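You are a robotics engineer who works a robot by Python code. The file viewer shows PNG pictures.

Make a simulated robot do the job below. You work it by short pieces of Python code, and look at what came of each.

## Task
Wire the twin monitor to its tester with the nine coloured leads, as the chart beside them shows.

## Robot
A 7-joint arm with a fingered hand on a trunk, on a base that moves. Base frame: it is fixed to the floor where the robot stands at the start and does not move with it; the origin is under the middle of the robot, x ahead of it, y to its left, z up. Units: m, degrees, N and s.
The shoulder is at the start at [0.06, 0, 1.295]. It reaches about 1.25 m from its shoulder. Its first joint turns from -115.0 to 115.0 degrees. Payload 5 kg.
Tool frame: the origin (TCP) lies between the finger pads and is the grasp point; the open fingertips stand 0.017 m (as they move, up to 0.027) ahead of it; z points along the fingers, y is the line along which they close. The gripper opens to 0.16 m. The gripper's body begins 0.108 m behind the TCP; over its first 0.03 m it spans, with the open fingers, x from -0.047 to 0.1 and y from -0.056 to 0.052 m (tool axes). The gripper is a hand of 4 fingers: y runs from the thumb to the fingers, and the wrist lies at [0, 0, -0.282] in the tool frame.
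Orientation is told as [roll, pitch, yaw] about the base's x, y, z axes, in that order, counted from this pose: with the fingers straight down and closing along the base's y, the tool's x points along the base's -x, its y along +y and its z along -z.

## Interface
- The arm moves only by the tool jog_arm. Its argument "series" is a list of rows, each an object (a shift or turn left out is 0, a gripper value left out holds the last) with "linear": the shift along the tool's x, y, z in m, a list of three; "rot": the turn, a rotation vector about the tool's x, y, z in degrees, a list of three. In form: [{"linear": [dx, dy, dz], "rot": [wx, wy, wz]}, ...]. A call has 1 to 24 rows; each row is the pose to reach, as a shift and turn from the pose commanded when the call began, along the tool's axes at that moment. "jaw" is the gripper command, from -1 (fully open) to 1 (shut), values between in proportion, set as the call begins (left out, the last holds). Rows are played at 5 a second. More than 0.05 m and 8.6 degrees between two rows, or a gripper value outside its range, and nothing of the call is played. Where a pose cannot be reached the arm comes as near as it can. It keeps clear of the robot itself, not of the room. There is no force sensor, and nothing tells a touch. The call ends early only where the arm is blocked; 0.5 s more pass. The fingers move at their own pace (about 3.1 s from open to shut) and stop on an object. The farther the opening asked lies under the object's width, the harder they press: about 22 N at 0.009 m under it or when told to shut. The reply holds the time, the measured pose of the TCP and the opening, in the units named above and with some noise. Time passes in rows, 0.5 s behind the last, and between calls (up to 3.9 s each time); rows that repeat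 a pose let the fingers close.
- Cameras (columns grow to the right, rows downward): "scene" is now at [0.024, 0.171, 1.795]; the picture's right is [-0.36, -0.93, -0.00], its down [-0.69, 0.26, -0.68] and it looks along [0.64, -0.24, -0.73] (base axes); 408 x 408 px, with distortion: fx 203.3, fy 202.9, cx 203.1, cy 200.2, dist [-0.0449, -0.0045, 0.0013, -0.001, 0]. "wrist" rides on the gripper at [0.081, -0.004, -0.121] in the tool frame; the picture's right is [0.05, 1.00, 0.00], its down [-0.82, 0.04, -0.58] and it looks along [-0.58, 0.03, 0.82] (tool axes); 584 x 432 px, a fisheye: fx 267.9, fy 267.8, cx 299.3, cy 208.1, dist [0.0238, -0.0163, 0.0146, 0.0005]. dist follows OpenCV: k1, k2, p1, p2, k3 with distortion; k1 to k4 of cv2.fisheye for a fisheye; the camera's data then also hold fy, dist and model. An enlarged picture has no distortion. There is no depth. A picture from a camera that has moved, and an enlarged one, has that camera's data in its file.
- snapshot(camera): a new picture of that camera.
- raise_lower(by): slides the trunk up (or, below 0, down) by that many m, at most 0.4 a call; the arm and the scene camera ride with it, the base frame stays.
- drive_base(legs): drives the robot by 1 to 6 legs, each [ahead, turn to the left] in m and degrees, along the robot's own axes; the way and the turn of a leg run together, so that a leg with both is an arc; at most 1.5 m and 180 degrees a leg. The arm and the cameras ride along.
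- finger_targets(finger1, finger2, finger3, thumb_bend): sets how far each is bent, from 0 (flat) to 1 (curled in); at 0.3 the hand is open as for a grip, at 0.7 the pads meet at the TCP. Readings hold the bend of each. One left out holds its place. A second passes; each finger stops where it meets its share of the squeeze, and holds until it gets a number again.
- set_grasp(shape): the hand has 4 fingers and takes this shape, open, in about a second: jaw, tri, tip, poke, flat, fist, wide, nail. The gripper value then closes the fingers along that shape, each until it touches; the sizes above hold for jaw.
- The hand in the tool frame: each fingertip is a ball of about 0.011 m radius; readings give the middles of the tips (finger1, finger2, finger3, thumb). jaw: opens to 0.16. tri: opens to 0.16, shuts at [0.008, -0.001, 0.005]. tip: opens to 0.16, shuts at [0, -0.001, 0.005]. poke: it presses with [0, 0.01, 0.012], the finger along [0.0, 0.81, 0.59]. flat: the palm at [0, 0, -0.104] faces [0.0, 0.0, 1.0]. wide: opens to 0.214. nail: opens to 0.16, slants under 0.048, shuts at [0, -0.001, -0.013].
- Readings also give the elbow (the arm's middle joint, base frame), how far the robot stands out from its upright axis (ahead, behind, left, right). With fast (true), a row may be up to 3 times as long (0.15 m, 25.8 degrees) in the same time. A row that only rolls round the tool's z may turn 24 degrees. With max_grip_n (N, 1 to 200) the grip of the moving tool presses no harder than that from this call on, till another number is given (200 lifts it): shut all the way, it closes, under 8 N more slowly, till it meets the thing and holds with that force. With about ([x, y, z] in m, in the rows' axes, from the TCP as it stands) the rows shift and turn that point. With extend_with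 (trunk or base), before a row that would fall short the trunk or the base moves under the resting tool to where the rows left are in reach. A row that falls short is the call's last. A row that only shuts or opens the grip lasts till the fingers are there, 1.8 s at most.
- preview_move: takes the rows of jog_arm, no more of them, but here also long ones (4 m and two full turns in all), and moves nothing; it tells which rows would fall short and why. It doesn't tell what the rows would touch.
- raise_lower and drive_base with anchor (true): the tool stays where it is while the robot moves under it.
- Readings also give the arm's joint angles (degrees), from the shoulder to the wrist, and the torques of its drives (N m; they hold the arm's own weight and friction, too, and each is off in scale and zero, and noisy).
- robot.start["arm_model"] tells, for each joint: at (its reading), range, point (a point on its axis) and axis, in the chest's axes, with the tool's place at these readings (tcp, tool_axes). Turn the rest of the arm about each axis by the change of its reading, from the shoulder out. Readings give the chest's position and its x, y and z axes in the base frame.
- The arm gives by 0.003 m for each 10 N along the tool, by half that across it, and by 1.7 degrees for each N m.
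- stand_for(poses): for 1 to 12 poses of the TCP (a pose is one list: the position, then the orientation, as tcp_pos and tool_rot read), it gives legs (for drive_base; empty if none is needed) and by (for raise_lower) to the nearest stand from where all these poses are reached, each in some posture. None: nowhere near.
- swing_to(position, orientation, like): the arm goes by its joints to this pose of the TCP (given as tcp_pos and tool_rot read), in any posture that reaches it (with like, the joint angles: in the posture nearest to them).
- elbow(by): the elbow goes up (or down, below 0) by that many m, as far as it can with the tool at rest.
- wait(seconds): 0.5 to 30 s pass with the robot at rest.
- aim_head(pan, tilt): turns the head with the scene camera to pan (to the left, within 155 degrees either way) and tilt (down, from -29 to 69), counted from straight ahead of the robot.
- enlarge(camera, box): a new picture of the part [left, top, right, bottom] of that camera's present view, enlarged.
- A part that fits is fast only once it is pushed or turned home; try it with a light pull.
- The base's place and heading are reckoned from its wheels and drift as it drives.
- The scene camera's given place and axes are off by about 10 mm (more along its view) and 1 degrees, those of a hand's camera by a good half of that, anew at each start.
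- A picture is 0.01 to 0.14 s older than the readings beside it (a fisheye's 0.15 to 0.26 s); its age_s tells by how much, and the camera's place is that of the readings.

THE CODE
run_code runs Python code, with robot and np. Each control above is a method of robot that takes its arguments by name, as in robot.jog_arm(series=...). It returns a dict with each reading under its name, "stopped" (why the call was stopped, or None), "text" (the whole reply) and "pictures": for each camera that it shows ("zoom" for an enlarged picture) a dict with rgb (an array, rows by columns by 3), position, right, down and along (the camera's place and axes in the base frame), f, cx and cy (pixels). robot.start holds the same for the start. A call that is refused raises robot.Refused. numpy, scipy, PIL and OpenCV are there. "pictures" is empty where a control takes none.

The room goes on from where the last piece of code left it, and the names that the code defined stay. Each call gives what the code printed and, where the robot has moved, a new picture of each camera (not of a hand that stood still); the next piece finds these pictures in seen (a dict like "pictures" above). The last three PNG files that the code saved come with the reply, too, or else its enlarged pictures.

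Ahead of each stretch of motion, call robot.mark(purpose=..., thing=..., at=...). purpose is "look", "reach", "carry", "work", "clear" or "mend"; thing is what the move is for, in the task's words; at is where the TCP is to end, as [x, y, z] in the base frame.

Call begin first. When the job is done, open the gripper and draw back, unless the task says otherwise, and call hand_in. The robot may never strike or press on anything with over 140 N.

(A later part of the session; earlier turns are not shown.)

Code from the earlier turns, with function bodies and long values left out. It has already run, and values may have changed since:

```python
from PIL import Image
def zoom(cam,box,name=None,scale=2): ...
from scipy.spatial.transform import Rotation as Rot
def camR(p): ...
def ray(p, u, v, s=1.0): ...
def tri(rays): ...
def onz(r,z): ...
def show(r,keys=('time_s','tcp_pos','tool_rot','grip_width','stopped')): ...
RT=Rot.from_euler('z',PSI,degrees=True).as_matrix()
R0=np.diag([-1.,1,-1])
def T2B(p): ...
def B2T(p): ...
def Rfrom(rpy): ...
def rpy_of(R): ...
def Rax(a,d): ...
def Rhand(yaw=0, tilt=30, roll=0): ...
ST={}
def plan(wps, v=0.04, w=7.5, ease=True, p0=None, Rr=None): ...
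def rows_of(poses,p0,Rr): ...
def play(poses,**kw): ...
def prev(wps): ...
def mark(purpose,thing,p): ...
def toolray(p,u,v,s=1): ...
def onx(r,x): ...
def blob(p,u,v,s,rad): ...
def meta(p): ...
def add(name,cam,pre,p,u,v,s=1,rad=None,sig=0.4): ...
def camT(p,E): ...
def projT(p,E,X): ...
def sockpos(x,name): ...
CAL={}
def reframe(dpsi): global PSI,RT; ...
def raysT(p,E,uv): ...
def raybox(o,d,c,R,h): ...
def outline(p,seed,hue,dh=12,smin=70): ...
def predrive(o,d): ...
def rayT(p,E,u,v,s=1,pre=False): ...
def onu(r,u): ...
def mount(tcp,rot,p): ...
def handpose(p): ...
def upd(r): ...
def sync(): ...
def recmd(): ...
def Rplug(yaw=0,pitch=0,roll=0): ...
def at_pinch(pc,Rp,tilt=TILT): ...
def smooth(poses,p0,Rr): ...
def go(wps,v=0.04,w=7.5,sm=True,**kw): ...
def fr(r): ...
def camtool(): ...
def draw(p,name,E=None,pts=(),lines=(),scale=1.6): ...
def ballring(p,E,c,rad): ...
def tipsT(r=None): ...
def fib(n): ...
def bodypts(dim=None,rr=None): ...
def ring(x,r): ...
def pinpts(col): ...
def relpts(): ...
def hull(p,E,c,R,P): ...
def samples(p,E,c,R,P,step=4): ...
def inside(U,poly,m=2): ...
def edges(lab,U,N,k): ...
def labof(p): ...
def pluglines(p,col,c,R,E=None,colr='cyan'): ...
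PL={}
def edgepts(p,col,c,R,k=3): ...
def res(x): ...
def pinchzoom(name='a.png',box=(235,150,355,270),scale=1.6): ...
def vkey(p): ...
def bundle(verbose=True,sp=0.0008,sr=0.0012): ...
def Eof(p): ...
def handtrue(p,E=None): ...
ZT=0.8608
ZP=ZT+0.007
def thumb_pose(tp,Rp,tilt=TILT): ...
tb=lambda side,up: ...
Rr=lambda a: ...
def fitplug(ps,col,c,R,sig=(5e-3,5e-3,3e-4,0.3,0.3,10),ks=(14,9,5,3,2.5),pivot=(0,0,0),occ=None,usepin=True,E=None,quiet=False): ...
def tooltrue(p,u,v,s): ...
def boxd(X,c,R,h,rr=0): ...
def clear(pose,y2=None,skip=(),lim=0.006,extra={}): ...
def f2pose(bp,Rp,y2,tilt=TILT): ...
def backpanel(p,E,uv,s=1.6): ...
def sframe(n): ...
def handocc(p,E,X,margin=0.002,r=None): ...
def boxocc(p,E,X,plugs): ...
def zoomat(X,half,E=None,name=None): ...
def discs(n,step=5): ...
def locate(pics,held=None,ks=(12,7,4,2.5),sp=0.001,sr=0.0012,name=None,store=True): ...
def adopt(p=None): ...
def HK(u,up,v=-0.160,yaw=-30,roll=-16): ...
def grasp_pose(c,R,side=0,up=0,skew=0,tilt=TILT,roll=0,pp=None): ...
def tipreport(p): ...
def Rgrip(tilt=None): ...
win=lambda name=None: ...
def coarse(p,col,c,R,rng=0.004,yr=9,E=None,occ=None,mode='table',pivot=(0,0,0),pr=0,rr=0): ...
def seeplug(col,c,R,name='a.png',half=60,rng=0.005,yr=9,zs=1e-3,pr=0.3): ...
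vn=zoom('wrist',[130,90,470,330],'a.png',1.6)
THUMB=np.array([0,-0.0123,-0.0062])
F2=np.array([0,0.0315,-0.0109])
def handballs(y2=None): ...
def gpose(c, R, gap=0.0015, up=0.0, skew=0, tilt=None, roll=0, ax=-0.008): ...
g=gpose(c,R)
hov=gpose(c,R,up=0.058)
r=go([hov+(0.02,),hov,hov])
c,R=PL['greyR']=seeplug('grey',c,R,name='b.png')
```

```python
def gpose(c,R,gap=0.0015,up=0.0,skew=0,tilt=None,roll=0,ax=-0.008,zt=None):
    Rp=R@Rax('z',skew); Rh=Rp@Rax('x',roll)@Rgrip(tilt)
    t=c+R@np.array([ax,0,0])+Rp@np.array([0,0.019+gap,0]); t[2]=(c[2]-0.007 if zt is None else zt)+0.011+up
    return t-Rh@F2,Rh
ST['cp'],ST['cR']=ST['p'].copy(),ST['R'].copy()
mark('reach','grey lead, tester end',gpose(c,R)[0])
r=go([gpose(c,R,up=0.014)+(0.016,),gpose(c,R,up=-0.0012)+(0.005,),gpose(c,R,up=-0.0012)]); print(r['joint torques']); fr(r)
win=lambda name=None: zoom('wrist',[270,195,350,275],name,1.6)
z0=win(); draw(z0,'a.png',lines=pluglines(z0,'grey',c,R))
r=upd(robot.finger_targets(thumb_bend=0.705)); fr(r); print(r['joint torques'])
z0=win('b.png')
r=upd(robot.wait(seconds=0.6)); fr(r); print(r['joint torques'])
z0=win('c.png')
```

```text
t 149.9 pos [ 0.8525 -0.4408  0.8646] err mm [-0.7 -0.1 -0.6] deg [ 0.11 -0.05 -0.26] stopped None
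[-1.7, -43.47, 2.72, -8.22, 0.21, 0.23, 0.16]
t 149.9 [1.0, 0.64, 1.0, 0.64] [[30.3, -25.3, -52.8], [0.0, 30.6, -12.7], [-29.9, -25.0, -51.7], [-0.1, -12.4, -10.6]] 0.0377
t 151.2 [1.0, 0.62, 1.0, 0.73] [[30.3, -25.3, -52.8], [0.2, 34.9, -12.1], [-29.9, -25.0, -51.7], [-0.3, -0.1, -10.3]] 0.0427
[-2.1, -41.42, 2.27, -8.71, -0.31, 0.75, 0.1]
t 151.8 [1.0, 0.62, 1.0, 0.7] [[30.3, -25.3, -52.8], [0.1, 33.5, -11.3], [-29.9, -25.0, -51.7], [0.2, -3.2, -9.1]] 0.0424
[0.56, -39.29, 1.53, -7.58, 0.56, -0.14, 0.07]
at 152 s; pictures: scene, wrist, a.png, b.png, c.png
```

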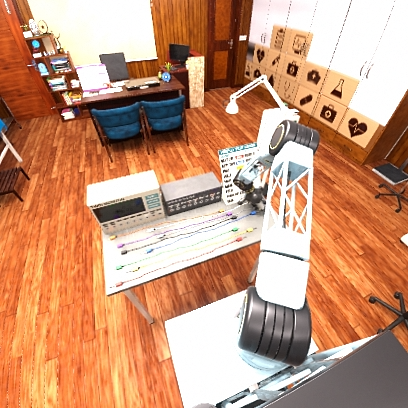

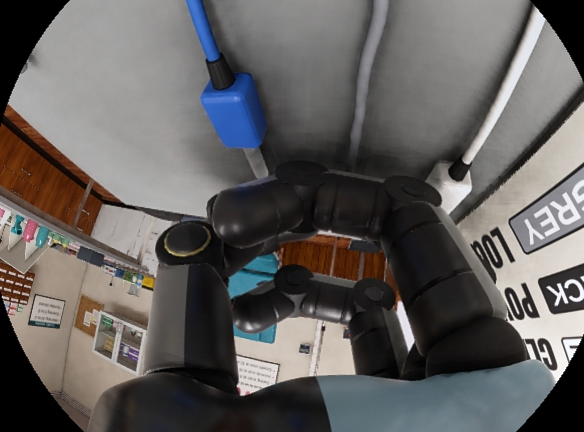

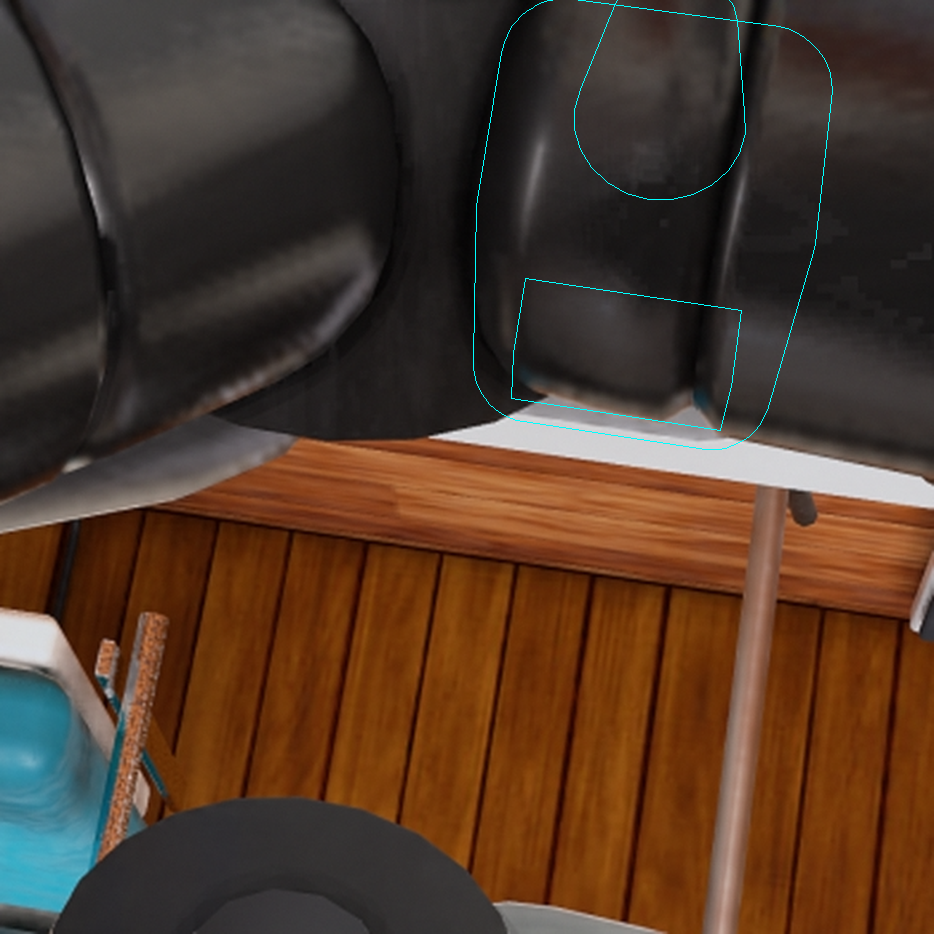

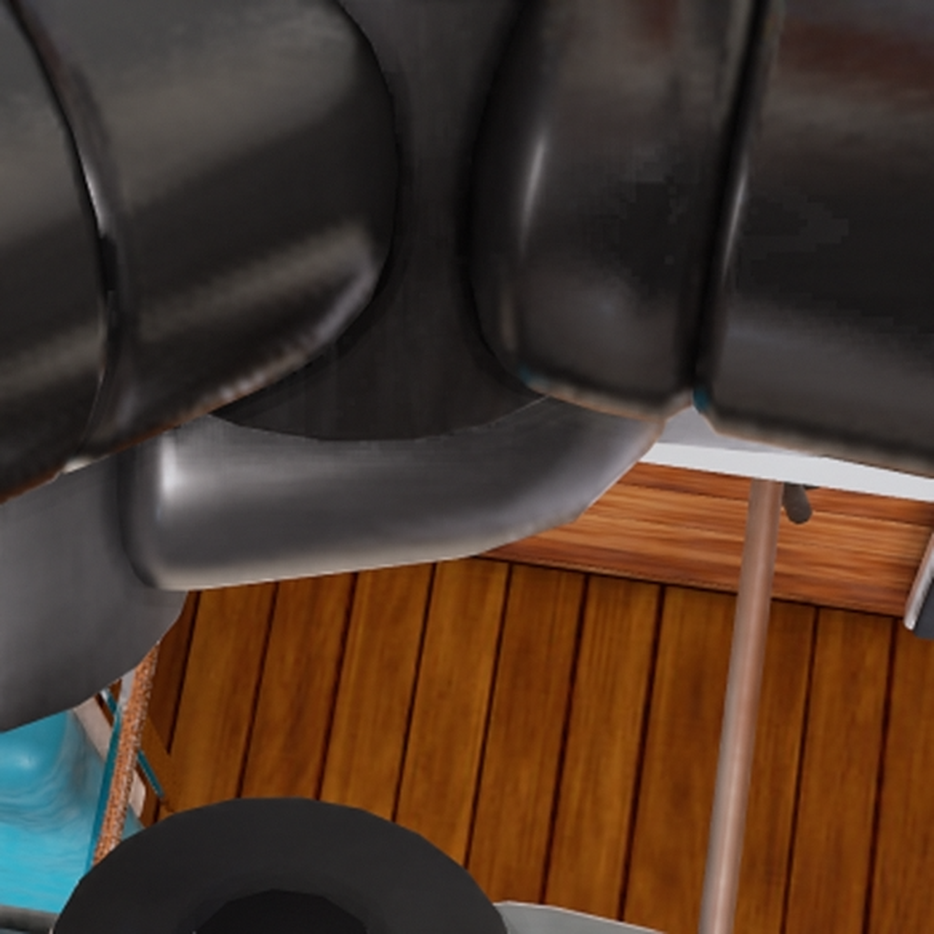

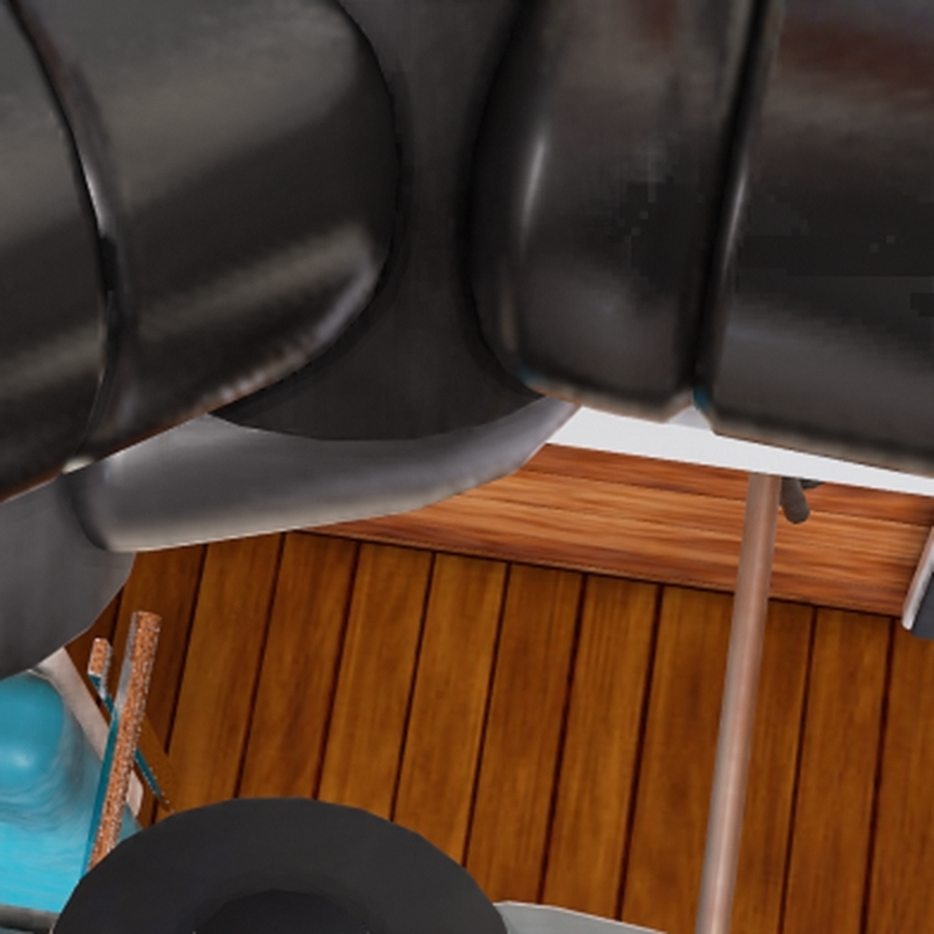

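```python
import inspect
s=robot.snapshot(camera='scene')['pictures']['scene']
zoom('scene',[100,70,330,300],'a.png',1.6)
p=sync(); Image.fromarray(p['rgb']).resize((1168,864),Image.LANCZOS).save('b.png')
zoom('wrist',[250,180,370,300],'c.png',1.4)
```

```text
at 152 s; pictures: a.png, b.png, c.png
```

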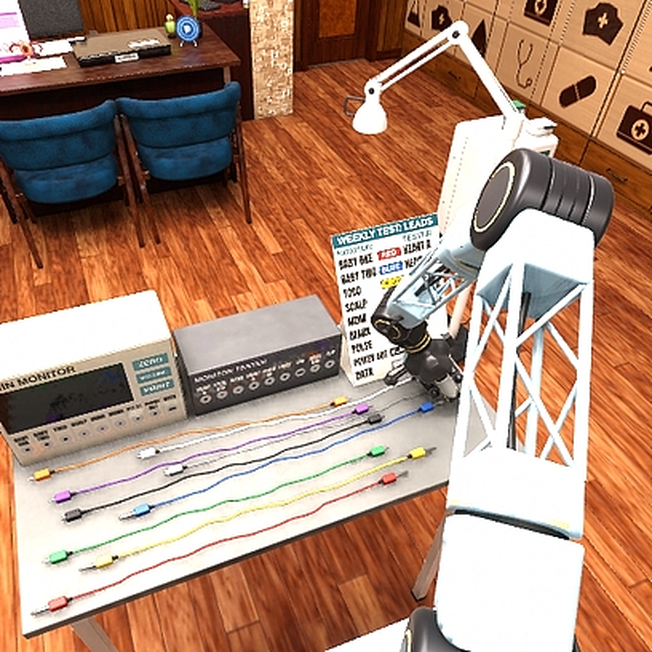

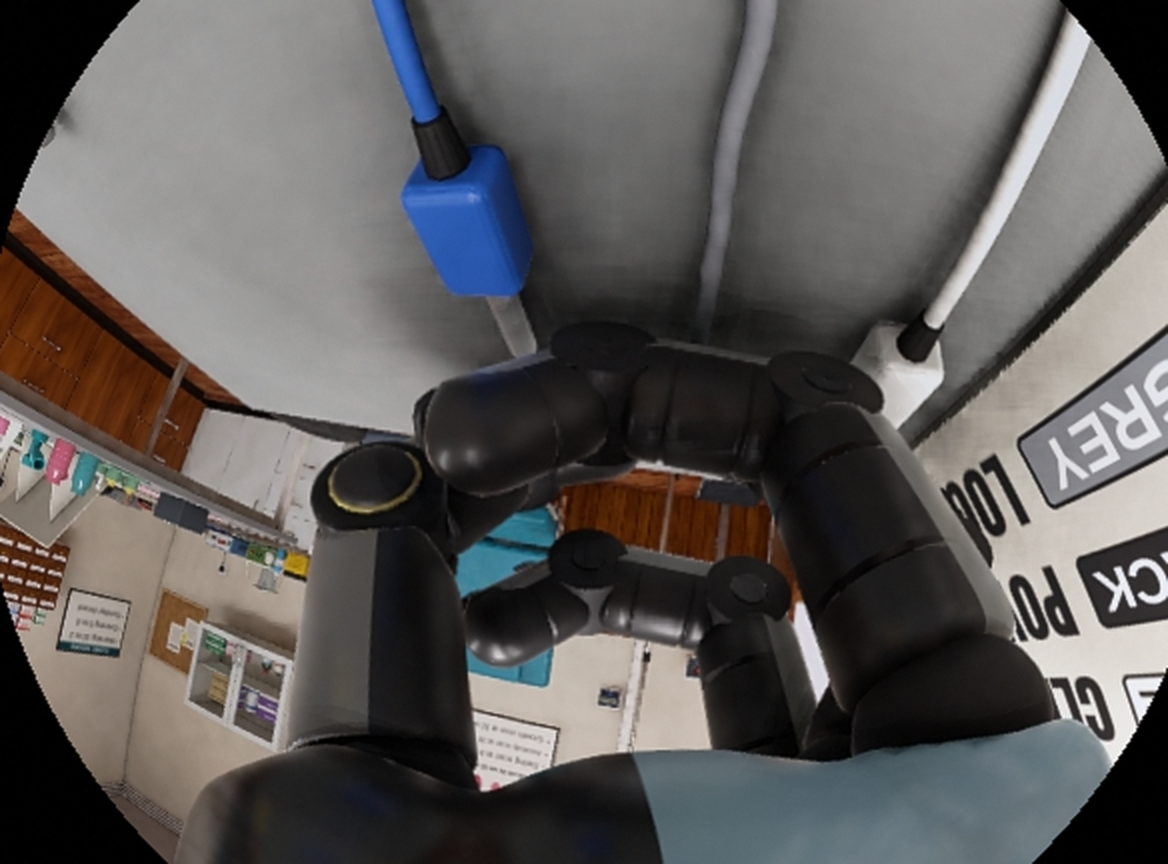

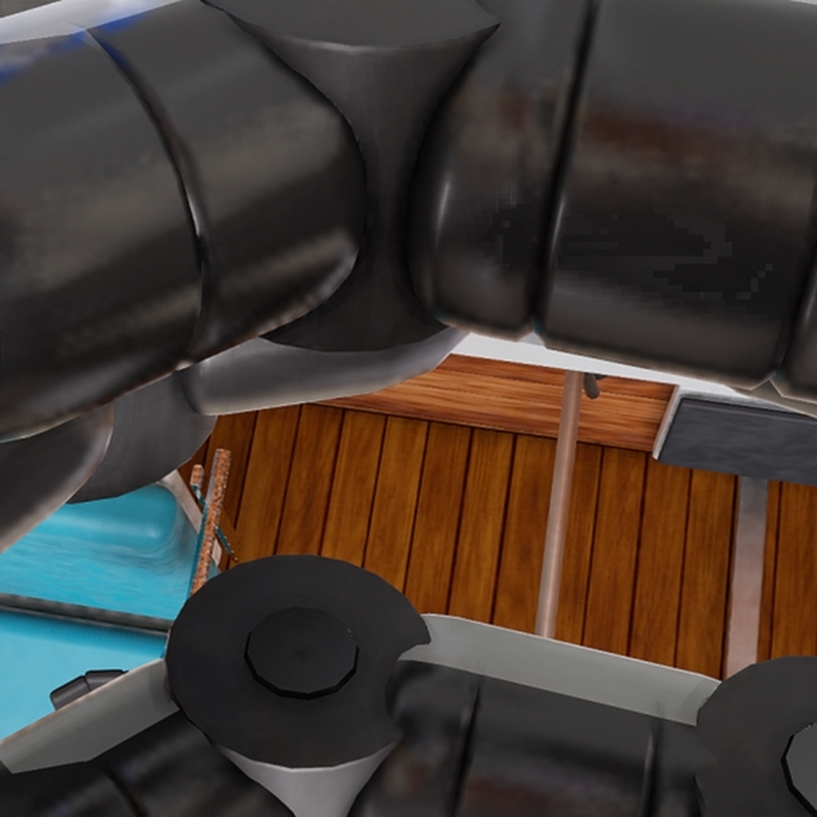

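```python
print(ST['cp'],ST['p'])
p0=ST['cp'].copy();Rh=ST['cR'].copy()
mark('carry','grey lead, tester end',p0+[0,0,0.035])
r=go([(p0+[0,0,0.008],Rh,0.003),(p0+[0,0.002,0.035],Rh,0.01)]); fr(r); print(r['joint torques'] if 'joint torques' in r else [k for k in r])
zoom('wrist',[250,150,390,290],'c.png',1.4)
```

```text
[ 0.8532 -0.4408  0.8652] [ 0.854  -0.4392  0.8674]
t 153.7 pos [ 0.8538 -0.4374  0.8997] err mm [ 0.6  1.4 -0.5] deg [ 0.2   0.14 -0.21] stopped None
t 153.7 [1.0, 0.63, 1.0, 0.72] [[30.3, -25.3, -52.8], [-0.1, 32.3, -10.5], [-29.9, -25.0, -51.7], [-1.1, -2.4, -7.9]] 0.0439
[-1.47, -46.08, 3.07, -10.69, -0.18, -0.44, 0.21]
at 154 s; pictures: scene, wrist, c.png
```

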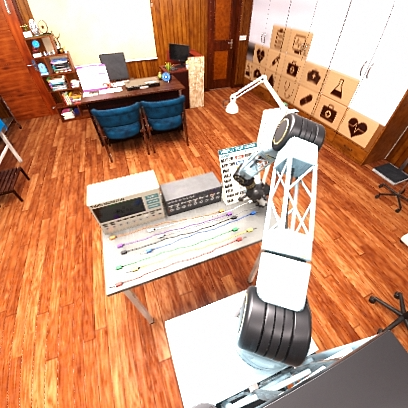

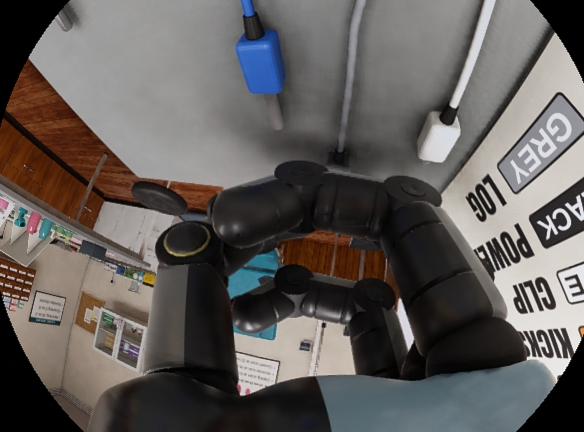

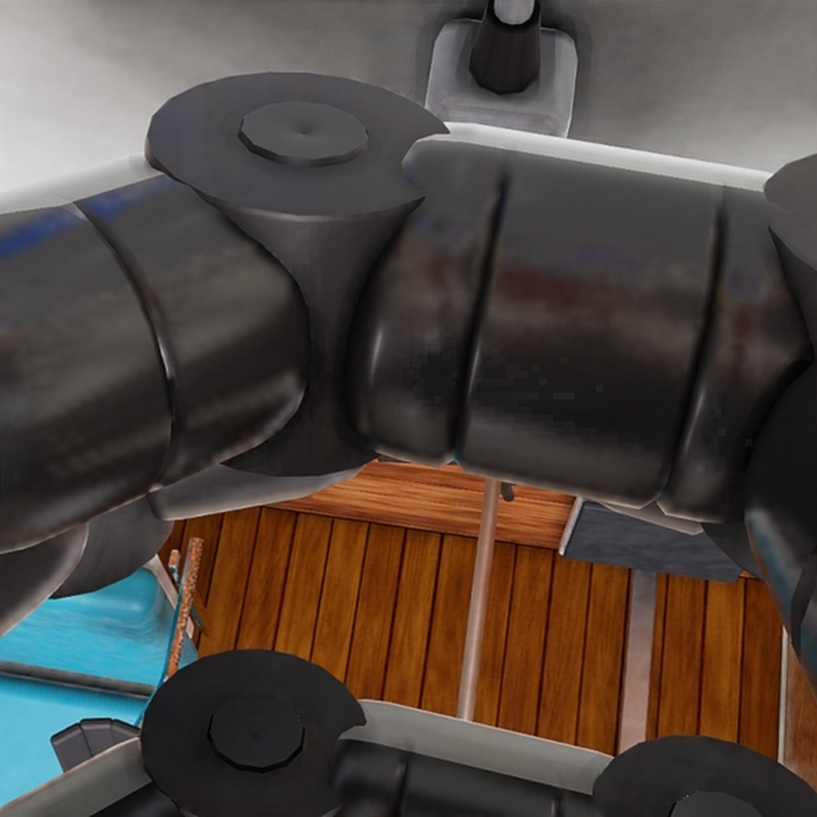

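```python
import linecache
sync()
z=zoom('wrist',[305,125,375,195])
draw(z,'a.png',lines=pluglines(z,'grey',c,R))
zb=zoom('wrist',[215,10,315,110]); 
print('blue was',PL['blueR'][0]); cb,Rb=fitplug(zb,'blue',*PL['blueR'],sig=(5e-3,5e-3,1e-3,0.3,0.3,10),usepin=False)
draw(zb,'b.png',lines=pluglines(zb,'blue',*PL['blueR']))
Image.fromarray(vn['rgb']).resize((1000,1000*vn['rgb'].shape[0]//vn['rgb'].shape[1]),Image.LANCZOS).save('c.png')
for j in robot.start['arm_model']['joints'] if 'joints' in robot.start['arm_model'] else [robot.start['arm_model']]: print(j)
```

```text
blue was [ 0.8325 -0.3665  0.8676]
blue c [ 0.8338 -0.3665  0.8678] ypr [-87.5    0.02  -0.11] dx [ 0.13  1.33  0.18 -0.04  0.04  0.04] sd [0.08 0.05 0.12 0.25 0.25 0.16] med 0.12 inl 0.99 n 290
{'at': [64.82, 20.26, 17.44, 98.44, -6.8, 62.23, -135.26], 'range': [[-112.0, 112.0], [-18.0, 155.0], [-147.0, 147.0], [2.0, 147.0], [-164.0, 164.0], [-115.0, 115.0], [-172.0, 172.0]], 'point': [[0.0599, 0.0001, -0.0999], [0.0599, 0.0001, 0.0001], [0.082, -0.0468, 0.1406], [0.1617, -0.1857, 0.4541], [0.264, -0.2962, 0.4236], [0.4594, -0.4933, 0.2781], [0.4594, -0.4934, 0.2081]], 'axis': [[0.0, -0.0001, -1.0], [0.9049, 0.4255, 0.0], [0.1473, -0.3133, 0.9381], [0.7437, 0.6605, 0.1038], [0.6234, -0.629, -0.4645], [0.7098, 0.7044, -0.0011], [0.0004, -0.0019, -1.0]], 'slides': [False, False, False, False, False, False, False], 'tcp': [0.4595, -0.4938, -0.0036], 'tool_axes': [[-1.0, -0.0007, -0.0004], [-0.0007, 1.0, -0.0019], [0.0004, -0.0019, -1.0]]}
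at 154 s; pictures: a.png, b.png, c.png
```

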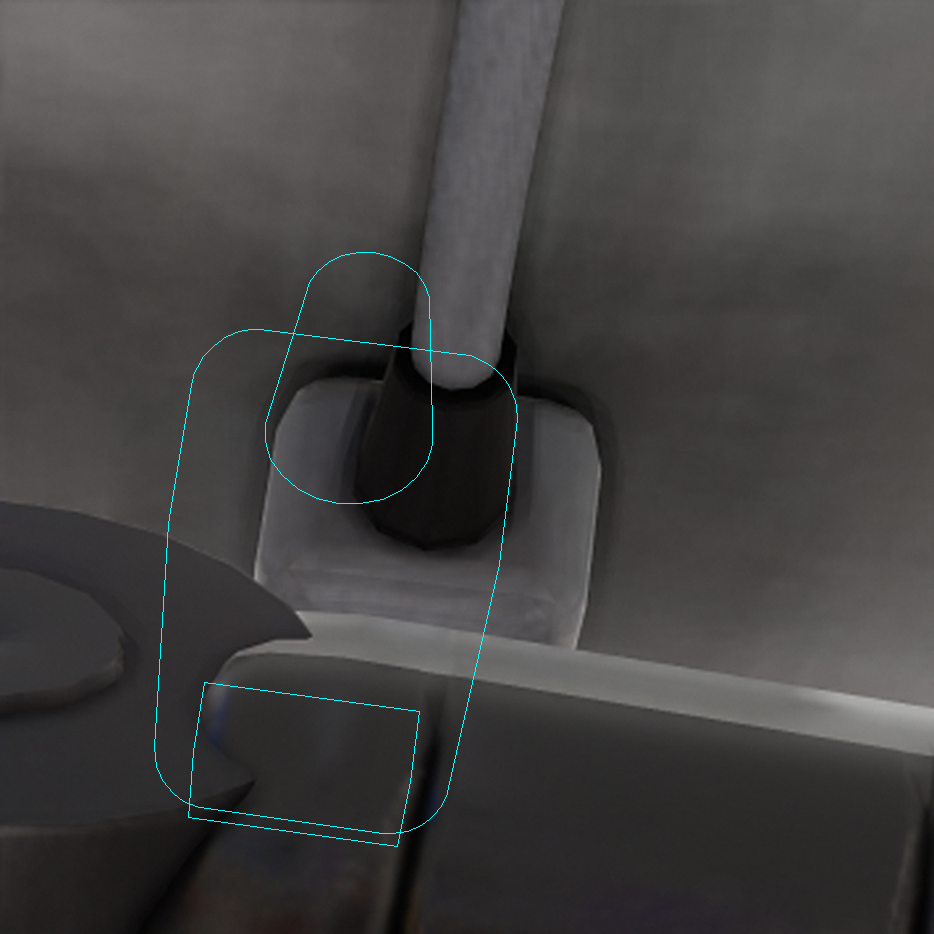

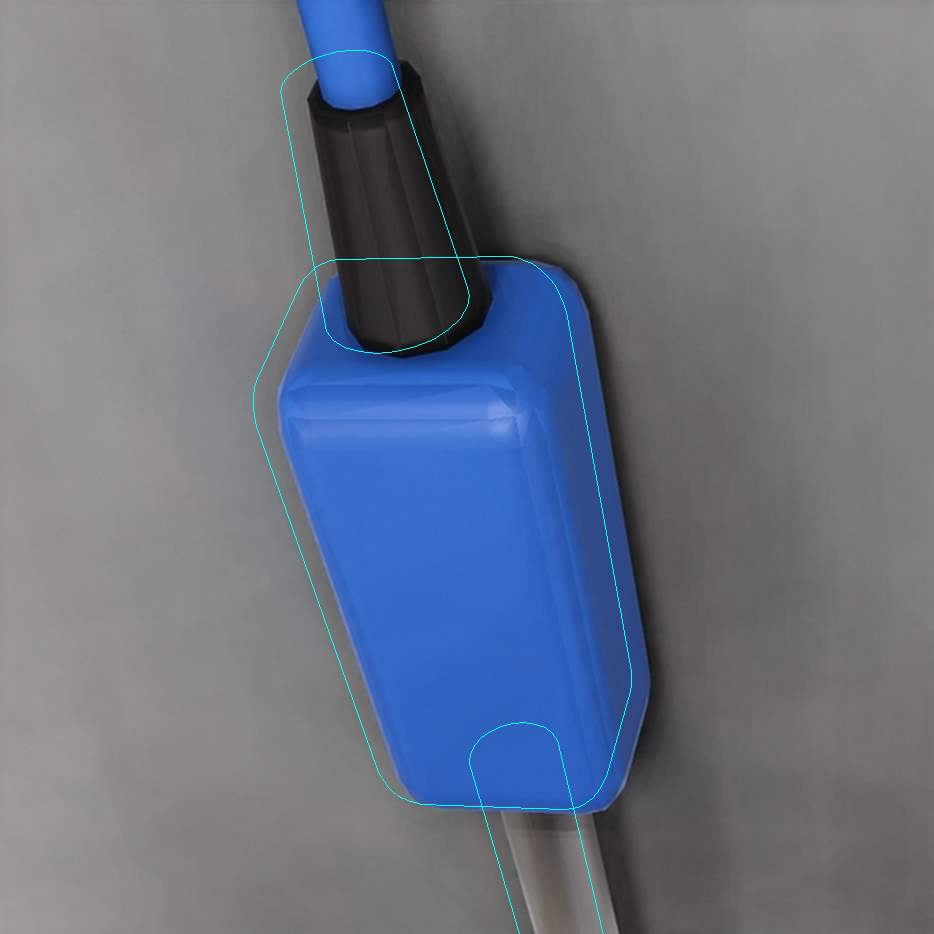

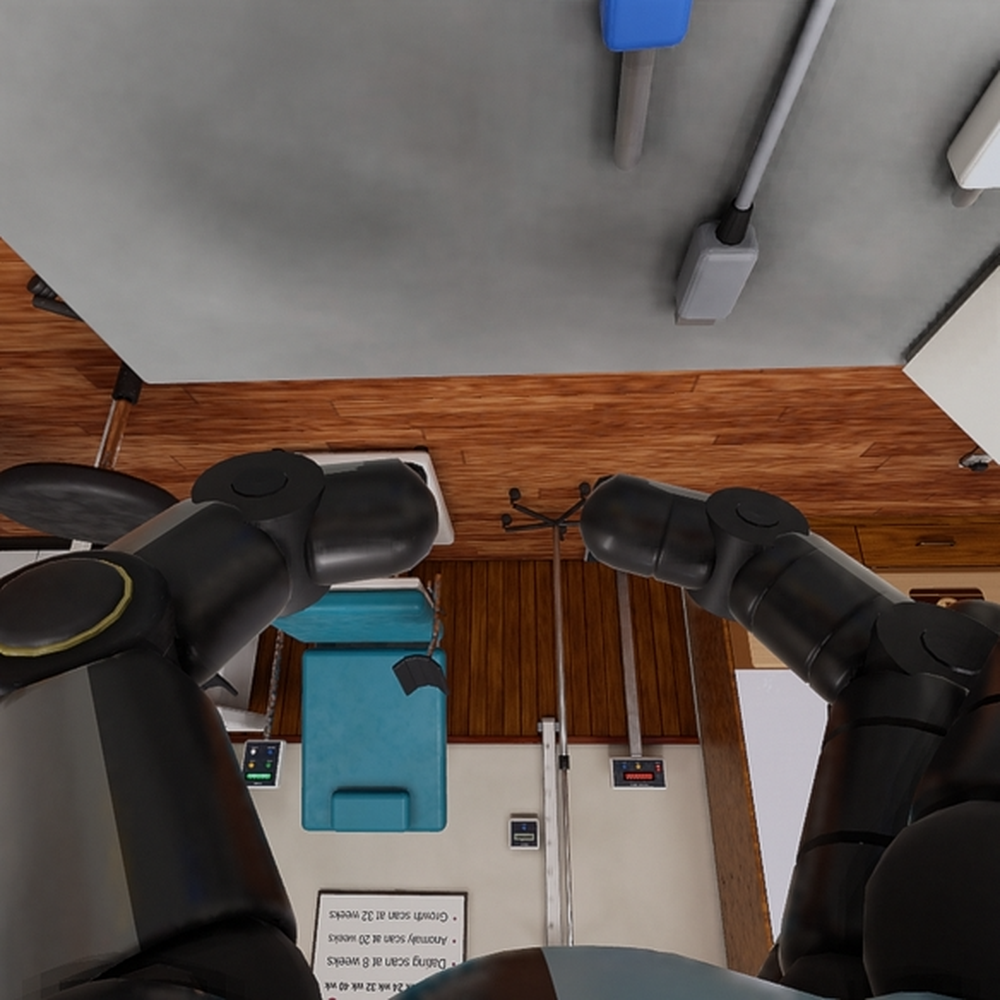

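```python
zoom('wrist',[190,180,260,250],'a.png',1.6)
zoom('wrist',[220,275,290,345],'b.png',1.6)
im=Image.fromarray(vn['rgb']); W=im.width
a=np.asarray(im.crop((int(W*.28),int(W*.40),int(W*.74),int(W*.62))).resize((1380,660),Image.LANCZOS)).astype(float)
Image.fromarray((255*(a/255)**0.55).astype('uint8')).save('c.png')
for n in ('a','b'):
    a=np.asarray(Image.open(n+'.png')).astype(float); Image.fromarray((255*(a/255)**0.55).astype('uint8')).save(n+'.png')
print(robot.start.keys())
```

```text
dict_keys(['stopped', 'text', 'time_s', 'tcp_pos', 'tool_rot', 'grip_width', 'shape', 'bend', 'fingertips', 'joint angles', 'joint torques', 'elbow', 'trunk travel left (down, up)', 'robot x, y, heading', 'stands out', 'chest position', 'chest axes', 'head pan, tilt', 'pictures', 'arm_model'])
at 154 s; pictures: c.png, a.png, b.png
```

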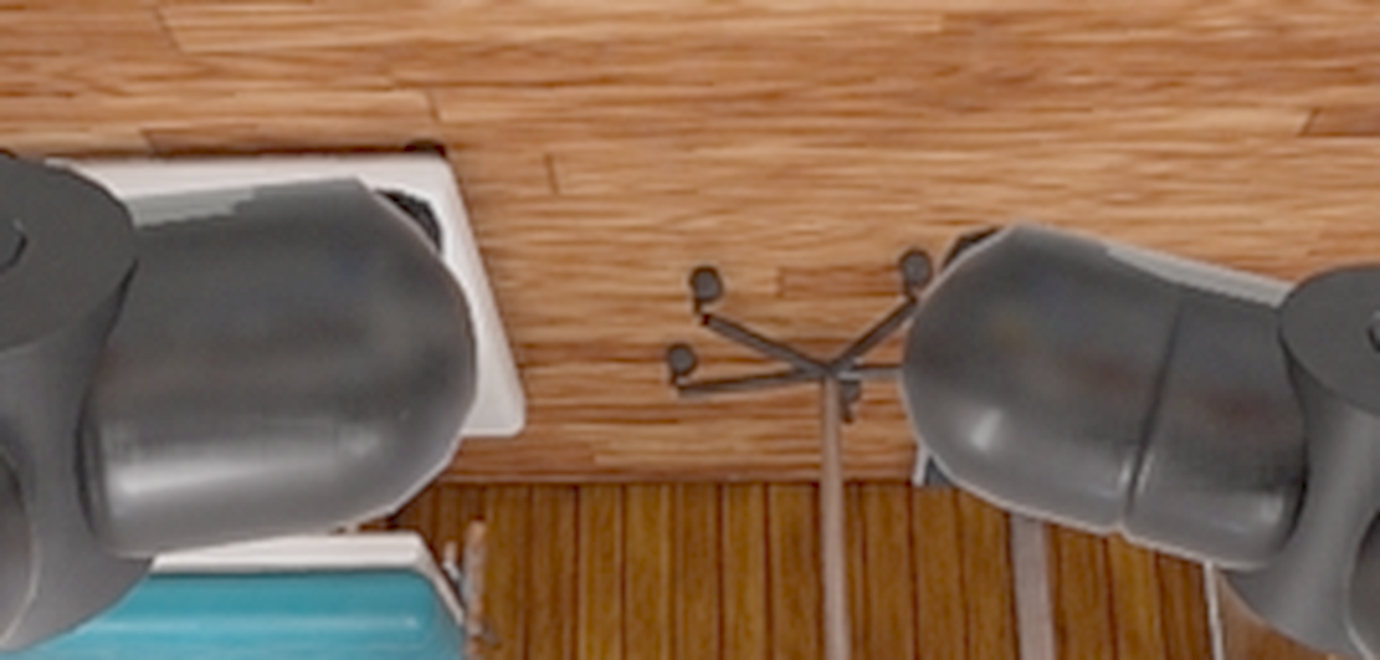

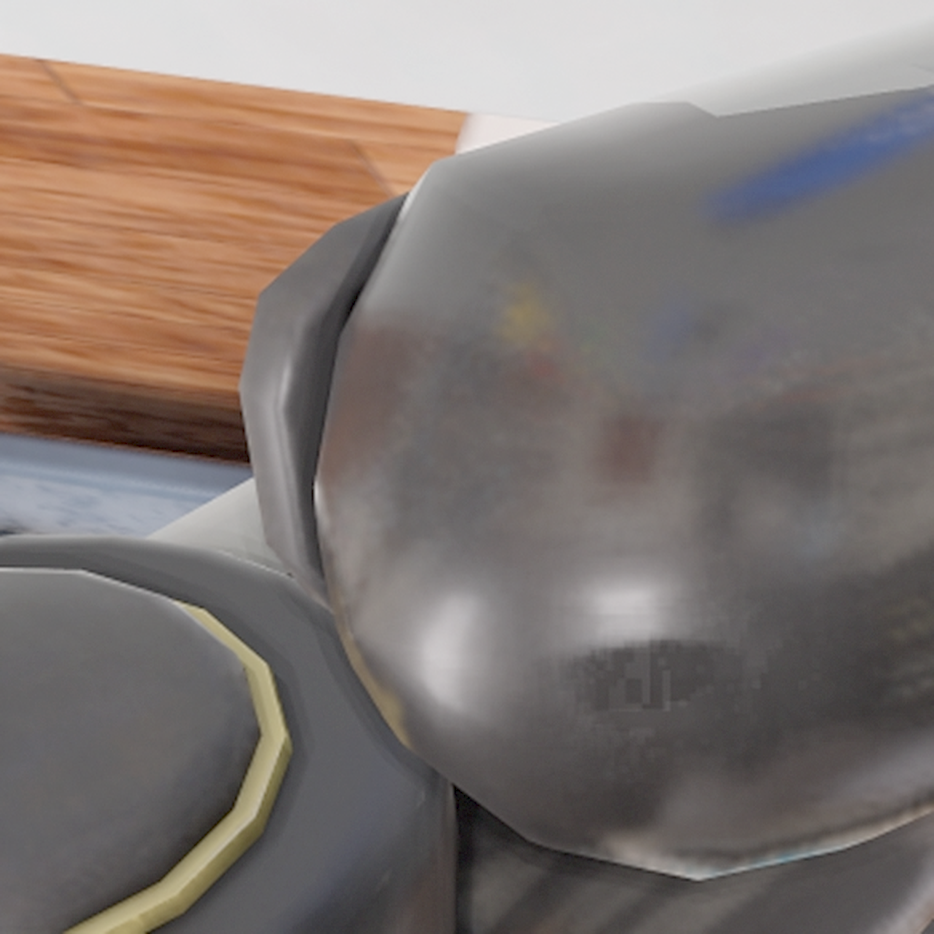

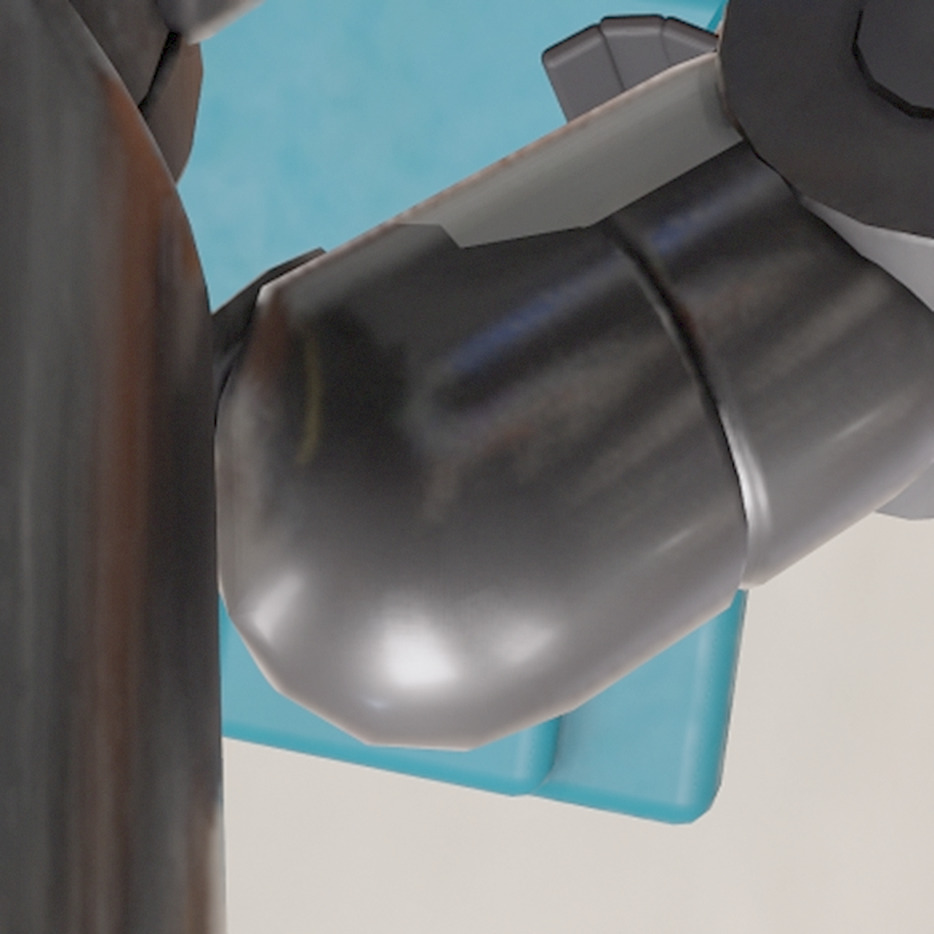

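```python
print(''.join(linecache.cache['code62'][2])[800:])
TILT=33; BETA=-6.0
MID=np.array([0,-0.001,-0.0125])
def npose(c,R,h=0.018,ax=-0.010,up=0,tilt=None,beta=None,B=False,side=0):
    t=TILT if tilt is None else tilt; b=BETA if beta is None else beta
    Rh=R@Rax('y',-t)@R0@(Rax('z',180) if B else np.eye(3))@Rax('x',b)
    m=c+R@np.array([ax,side,0]); m[2]=c[2]-0.007+h+up
    return m-Rh@MID,Rh
for k,(u,v) in dict(orange=(0.957,0.439),purple=(0.890,0.404),black=(0.8435,0.390),blue=(0.807,0.267),green=(0.768,0.424),yellow=(0.729,0.349),red=(0.6835,0.432),white=(0.927,0.230),grey=(0.872,0.195)).items():
    PL[k+'L']=(np.array([u,v,ZP]),Rplug(90))
recmd()
hov=npose(*PL['greyL'],up=0.04)
w1=(np.array([0.80,-0.30,0.99]),Rhand(-60,30)); w2=(np.array([0.80,-0.02,1.0]),Rhand(20,30)); w3=(hov[0]+[-0.02,-0.02,0.04],Rhand(85,33))
print(prev([w1,w2,w3,hov]))
print(robot.stand_for(poses=[list(T2B(hov[0]))+list(Rot.from_matrix(RT@hov[1]@R0.T).as_euler('xyz',degrees=True))]))
```

```text
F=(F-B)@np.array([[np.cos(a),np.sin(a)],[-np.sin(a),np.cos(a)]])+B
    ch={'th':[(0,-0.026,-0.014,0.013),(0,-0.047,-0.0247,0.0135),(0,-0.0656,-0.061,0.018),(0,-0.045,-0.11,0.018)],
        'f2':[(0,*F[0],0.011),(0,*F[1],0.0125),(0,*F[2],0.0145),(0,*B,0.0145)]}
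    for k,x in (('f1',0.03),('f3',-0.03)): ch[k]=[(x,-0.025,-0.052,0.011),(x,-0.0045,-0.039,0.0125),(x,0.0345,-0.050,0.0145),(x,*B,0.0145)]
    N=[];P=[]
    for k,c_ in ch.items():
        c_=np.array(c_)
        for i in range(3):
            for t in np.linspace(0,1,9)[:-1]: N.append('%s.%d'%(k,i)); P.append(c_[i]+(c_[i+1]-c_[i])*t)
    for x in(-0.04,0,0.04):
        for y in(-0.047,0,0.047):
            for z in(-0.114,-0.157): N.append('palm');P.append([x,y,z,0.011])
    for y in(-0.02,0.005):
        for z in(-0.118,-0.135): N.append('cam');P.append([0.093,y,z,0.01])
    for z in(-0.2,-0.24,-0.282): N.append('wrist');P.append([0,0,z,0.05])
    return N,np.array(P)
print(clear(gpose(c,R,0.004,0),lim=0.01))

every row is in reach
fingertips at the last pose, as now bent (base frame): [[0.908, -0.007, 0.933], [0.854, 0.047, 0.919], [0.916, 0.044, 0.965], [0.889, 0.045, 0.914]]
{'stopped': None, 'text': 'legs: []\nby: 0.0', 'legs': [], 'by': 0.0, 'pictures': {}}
at 154 s; pictures: scene, wrist
```

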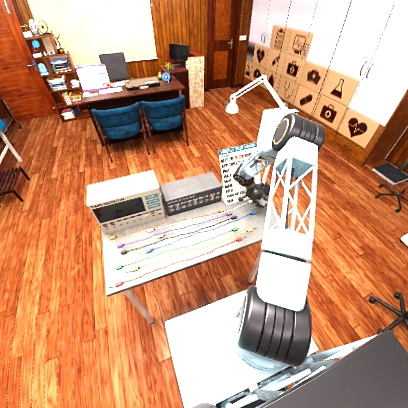

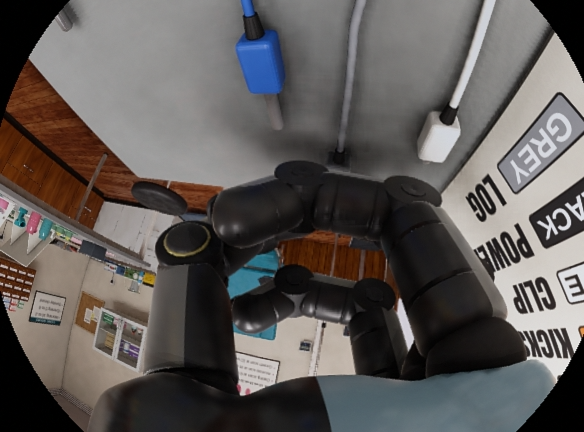

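```python
def handballs(y2=None):
    B=np.array([0.045,-0.108]); T=np.array(ST['r']['fingertips'])
    F=np.array([[0.0232,-0.0108],[0.0462,-0.0237],[0.0631,-0.057]])
    y=T[1,1] if y2 is None else y2; L=np.linalg.norm(F[0]-B)
    a=np.arcsin((F[0,0]-B[0])/L)-np.arcsin((y-B[0])/L); F=(F-B)@np.array([[np.cos(a),np.sin(a)],[-np.sin(a),np.cos(a)]])+B
    Bt=np.array([-0.045,-0.11]); G=np.array([[-0.026,-0.014],[-0.047,-0.0247],[-0.0656,-0.061]]); L=np.linalg.norm(G[0]-Bt)
    yt=T[3,1] if y2 is None else -y2-0.002
    a=np.arcsin((G[0,0]-Bt[0])/L)-np.arcsin((yt-Bt[0])/L); G=(G-Bt)@np.array([[np.cos(a),np.sin(a)],[-np.sin(a),np.cos(a)]])+Bt
    ch={'th':[(0,*G[0],0.013),(0,*G[1],0.0135),(0,*G[2],0.018),(0,*Bt,0.018)],'f2':[(0,*F[0],0.011),(0,*F[1],0.0125),(0,*F[2],0.0145),(0,*B,0.0145)]}
    for k,x,t in (('f1',0.03,T[0]),('f3',-0.03,T[2])):
        if (FLAT if FLAT is not None else t[1]>0.08):
            t=np.array(FT[k]); ch[k]=[(x,*t,0.011),(x,*(t+(B-t)*0.21),0.0125),(x,*(t+(B-t)*0.53),0.0145),(x,*B,0.0145)]
        else: ch[k]=[(x,-0.025,-0.052,0.011),(x,-0.0045,-0.039,0.0125),(x,0.0345,-0.050,0.0145),(x,*B,0.0145)]
    N=[];P=[]
    for k,c_ in ch.items():
        c_=np.array(c_)
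        for i in range(3):
            for t in np.linspace(0,1,9)[:-1]: N.append('%s.%d'%(k,i)); P.append(c_[i]+(c_[i+1]-c_[i])*t)
    for x in(-0.04,0,0.04):
        for y in(-0.047,0,0.047):
            for z in(-0.114,-0.157): N.append('palm');P.append([x,y,z,0.011])
    for y in(-0.02,0.005):
        for z in(-0.118,-0.135): N.append('cam');P.append([0.093,y,z,0.01])
    for z in(-0.2,-0.24,-0.282): N.append('wrist');P.append([0,0,z,0.05])
    return N,np.array(P)
FLAT=None; FT={'f1':(0.124,-0.011),'f3':(0.124,-0.011)}
mark('reach','grey lead, monitor end',hov[0])
r=go([(w1[0],w1[1],0.03)],sm=False)
r=go([w2,w3,hov+(0.02,)],v=0.045,w=8,jaw=0.675); fr(r); print(r['joint angles'],r['joint torques'])
```

```text
t 155.4 pos [ 0.7966 -0.3009  0.9882] err mm [-3.4 -0.9 -1.8] deg [-0.18 -0.1   0.35] stopped None
t 160.4 pos [0.8666 0.1889 0.9048] err mm [-3.1 -2.8 -3.7] deg [-0.18  0.09 -0.03] stopped None
t 160.4 [0.02, 0.68, 0.01, 0.54] [[30.0, 125.2, -14.2], [0.0, 24.5, -10.8], [-29.7, 124.1, -15.3], [-0.7, -26.1, -13.9]] 0.0254
[35.9, 72.0, 53.5, 105.0, -35.4, 33.2, -156.7] [-0.78, -39.65, 13.96, -4.08, 0.94, 0.38, 0.34]
at 160 s; pictures: scene, wrist
```

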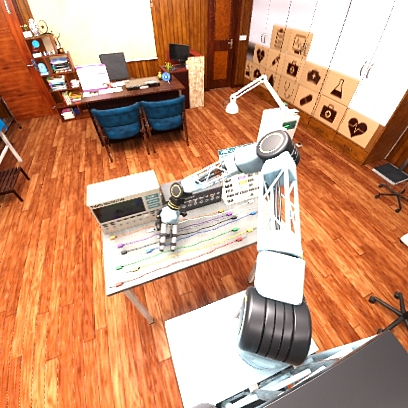

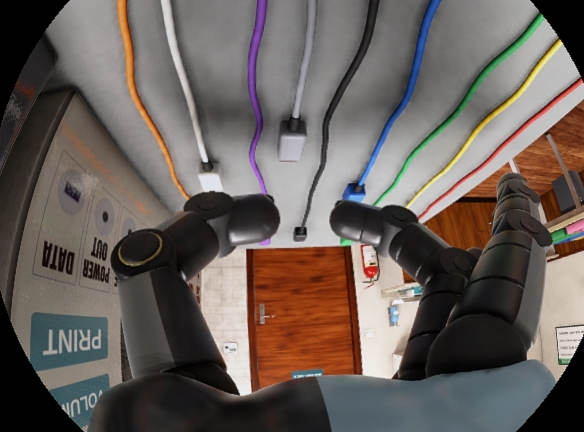

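```python
FT={'f1':(0.1252,-0.0142),'f3':(0.1241,-0.0153)}
recmd()
c=onz(rayT(ST['pic'],CAL['Ew'],292,141),ZP); print(c)
c,R=PL['greyL']=seeplug('grey',c,Rplug(90),'a.png',half=45)
zs=zoom('wrist',[20,130,160,270],'b.png',1.6)
draw(zs,'b.png',pts=[(np.concatenate([d[0] for n in ('M8','M7','M6') for d in discs(n)]),'red')])
g=npose(c,R); print(clear(g,lim=0.015))
N,P=handballs(); X=g[0]+P[:,:3]@g[1].T
for k in ('th.0','f2.0','f1.0'):
    i=N.index(k); print(k,X[i],'bottom',(X[i,2]-ZT-P[i,3])*1000)
draw(ST['pic'],'c.png',lines=[(ballring(ST['pic'],CAL['Ew'],np.r_[X[N.index(k)][:2],ZT+0.004],0.011),'cyan') for k in ('th.0','f2.0','f1.0')],scale=2)
```

```text
[0.8724 0.1783 0.8678]
grey c [0.8729 0.1778 0.8677] ypr [92.17  0.    0.07] dx [-0.07  0.22 -0.11  0.07  0.    2.17] sd [0.65 0.09 0.44 0.28 0.29 0.31] med 0.76 inl 0.75 n 244
['table-f1.0 3.2', 'greyL-th.0 5.0']
th.0 [0.8984 0.1693 0.8777] bottom 3.891434642460901
f2.0 [0.8478 0.1664 0.8793] bottom 7.500369450938249
f1.0 [0.7493 0.1298 0.875 ] bottom 3.182938489294639
at 160 s; pictures: a.png, b.png, c.png
```

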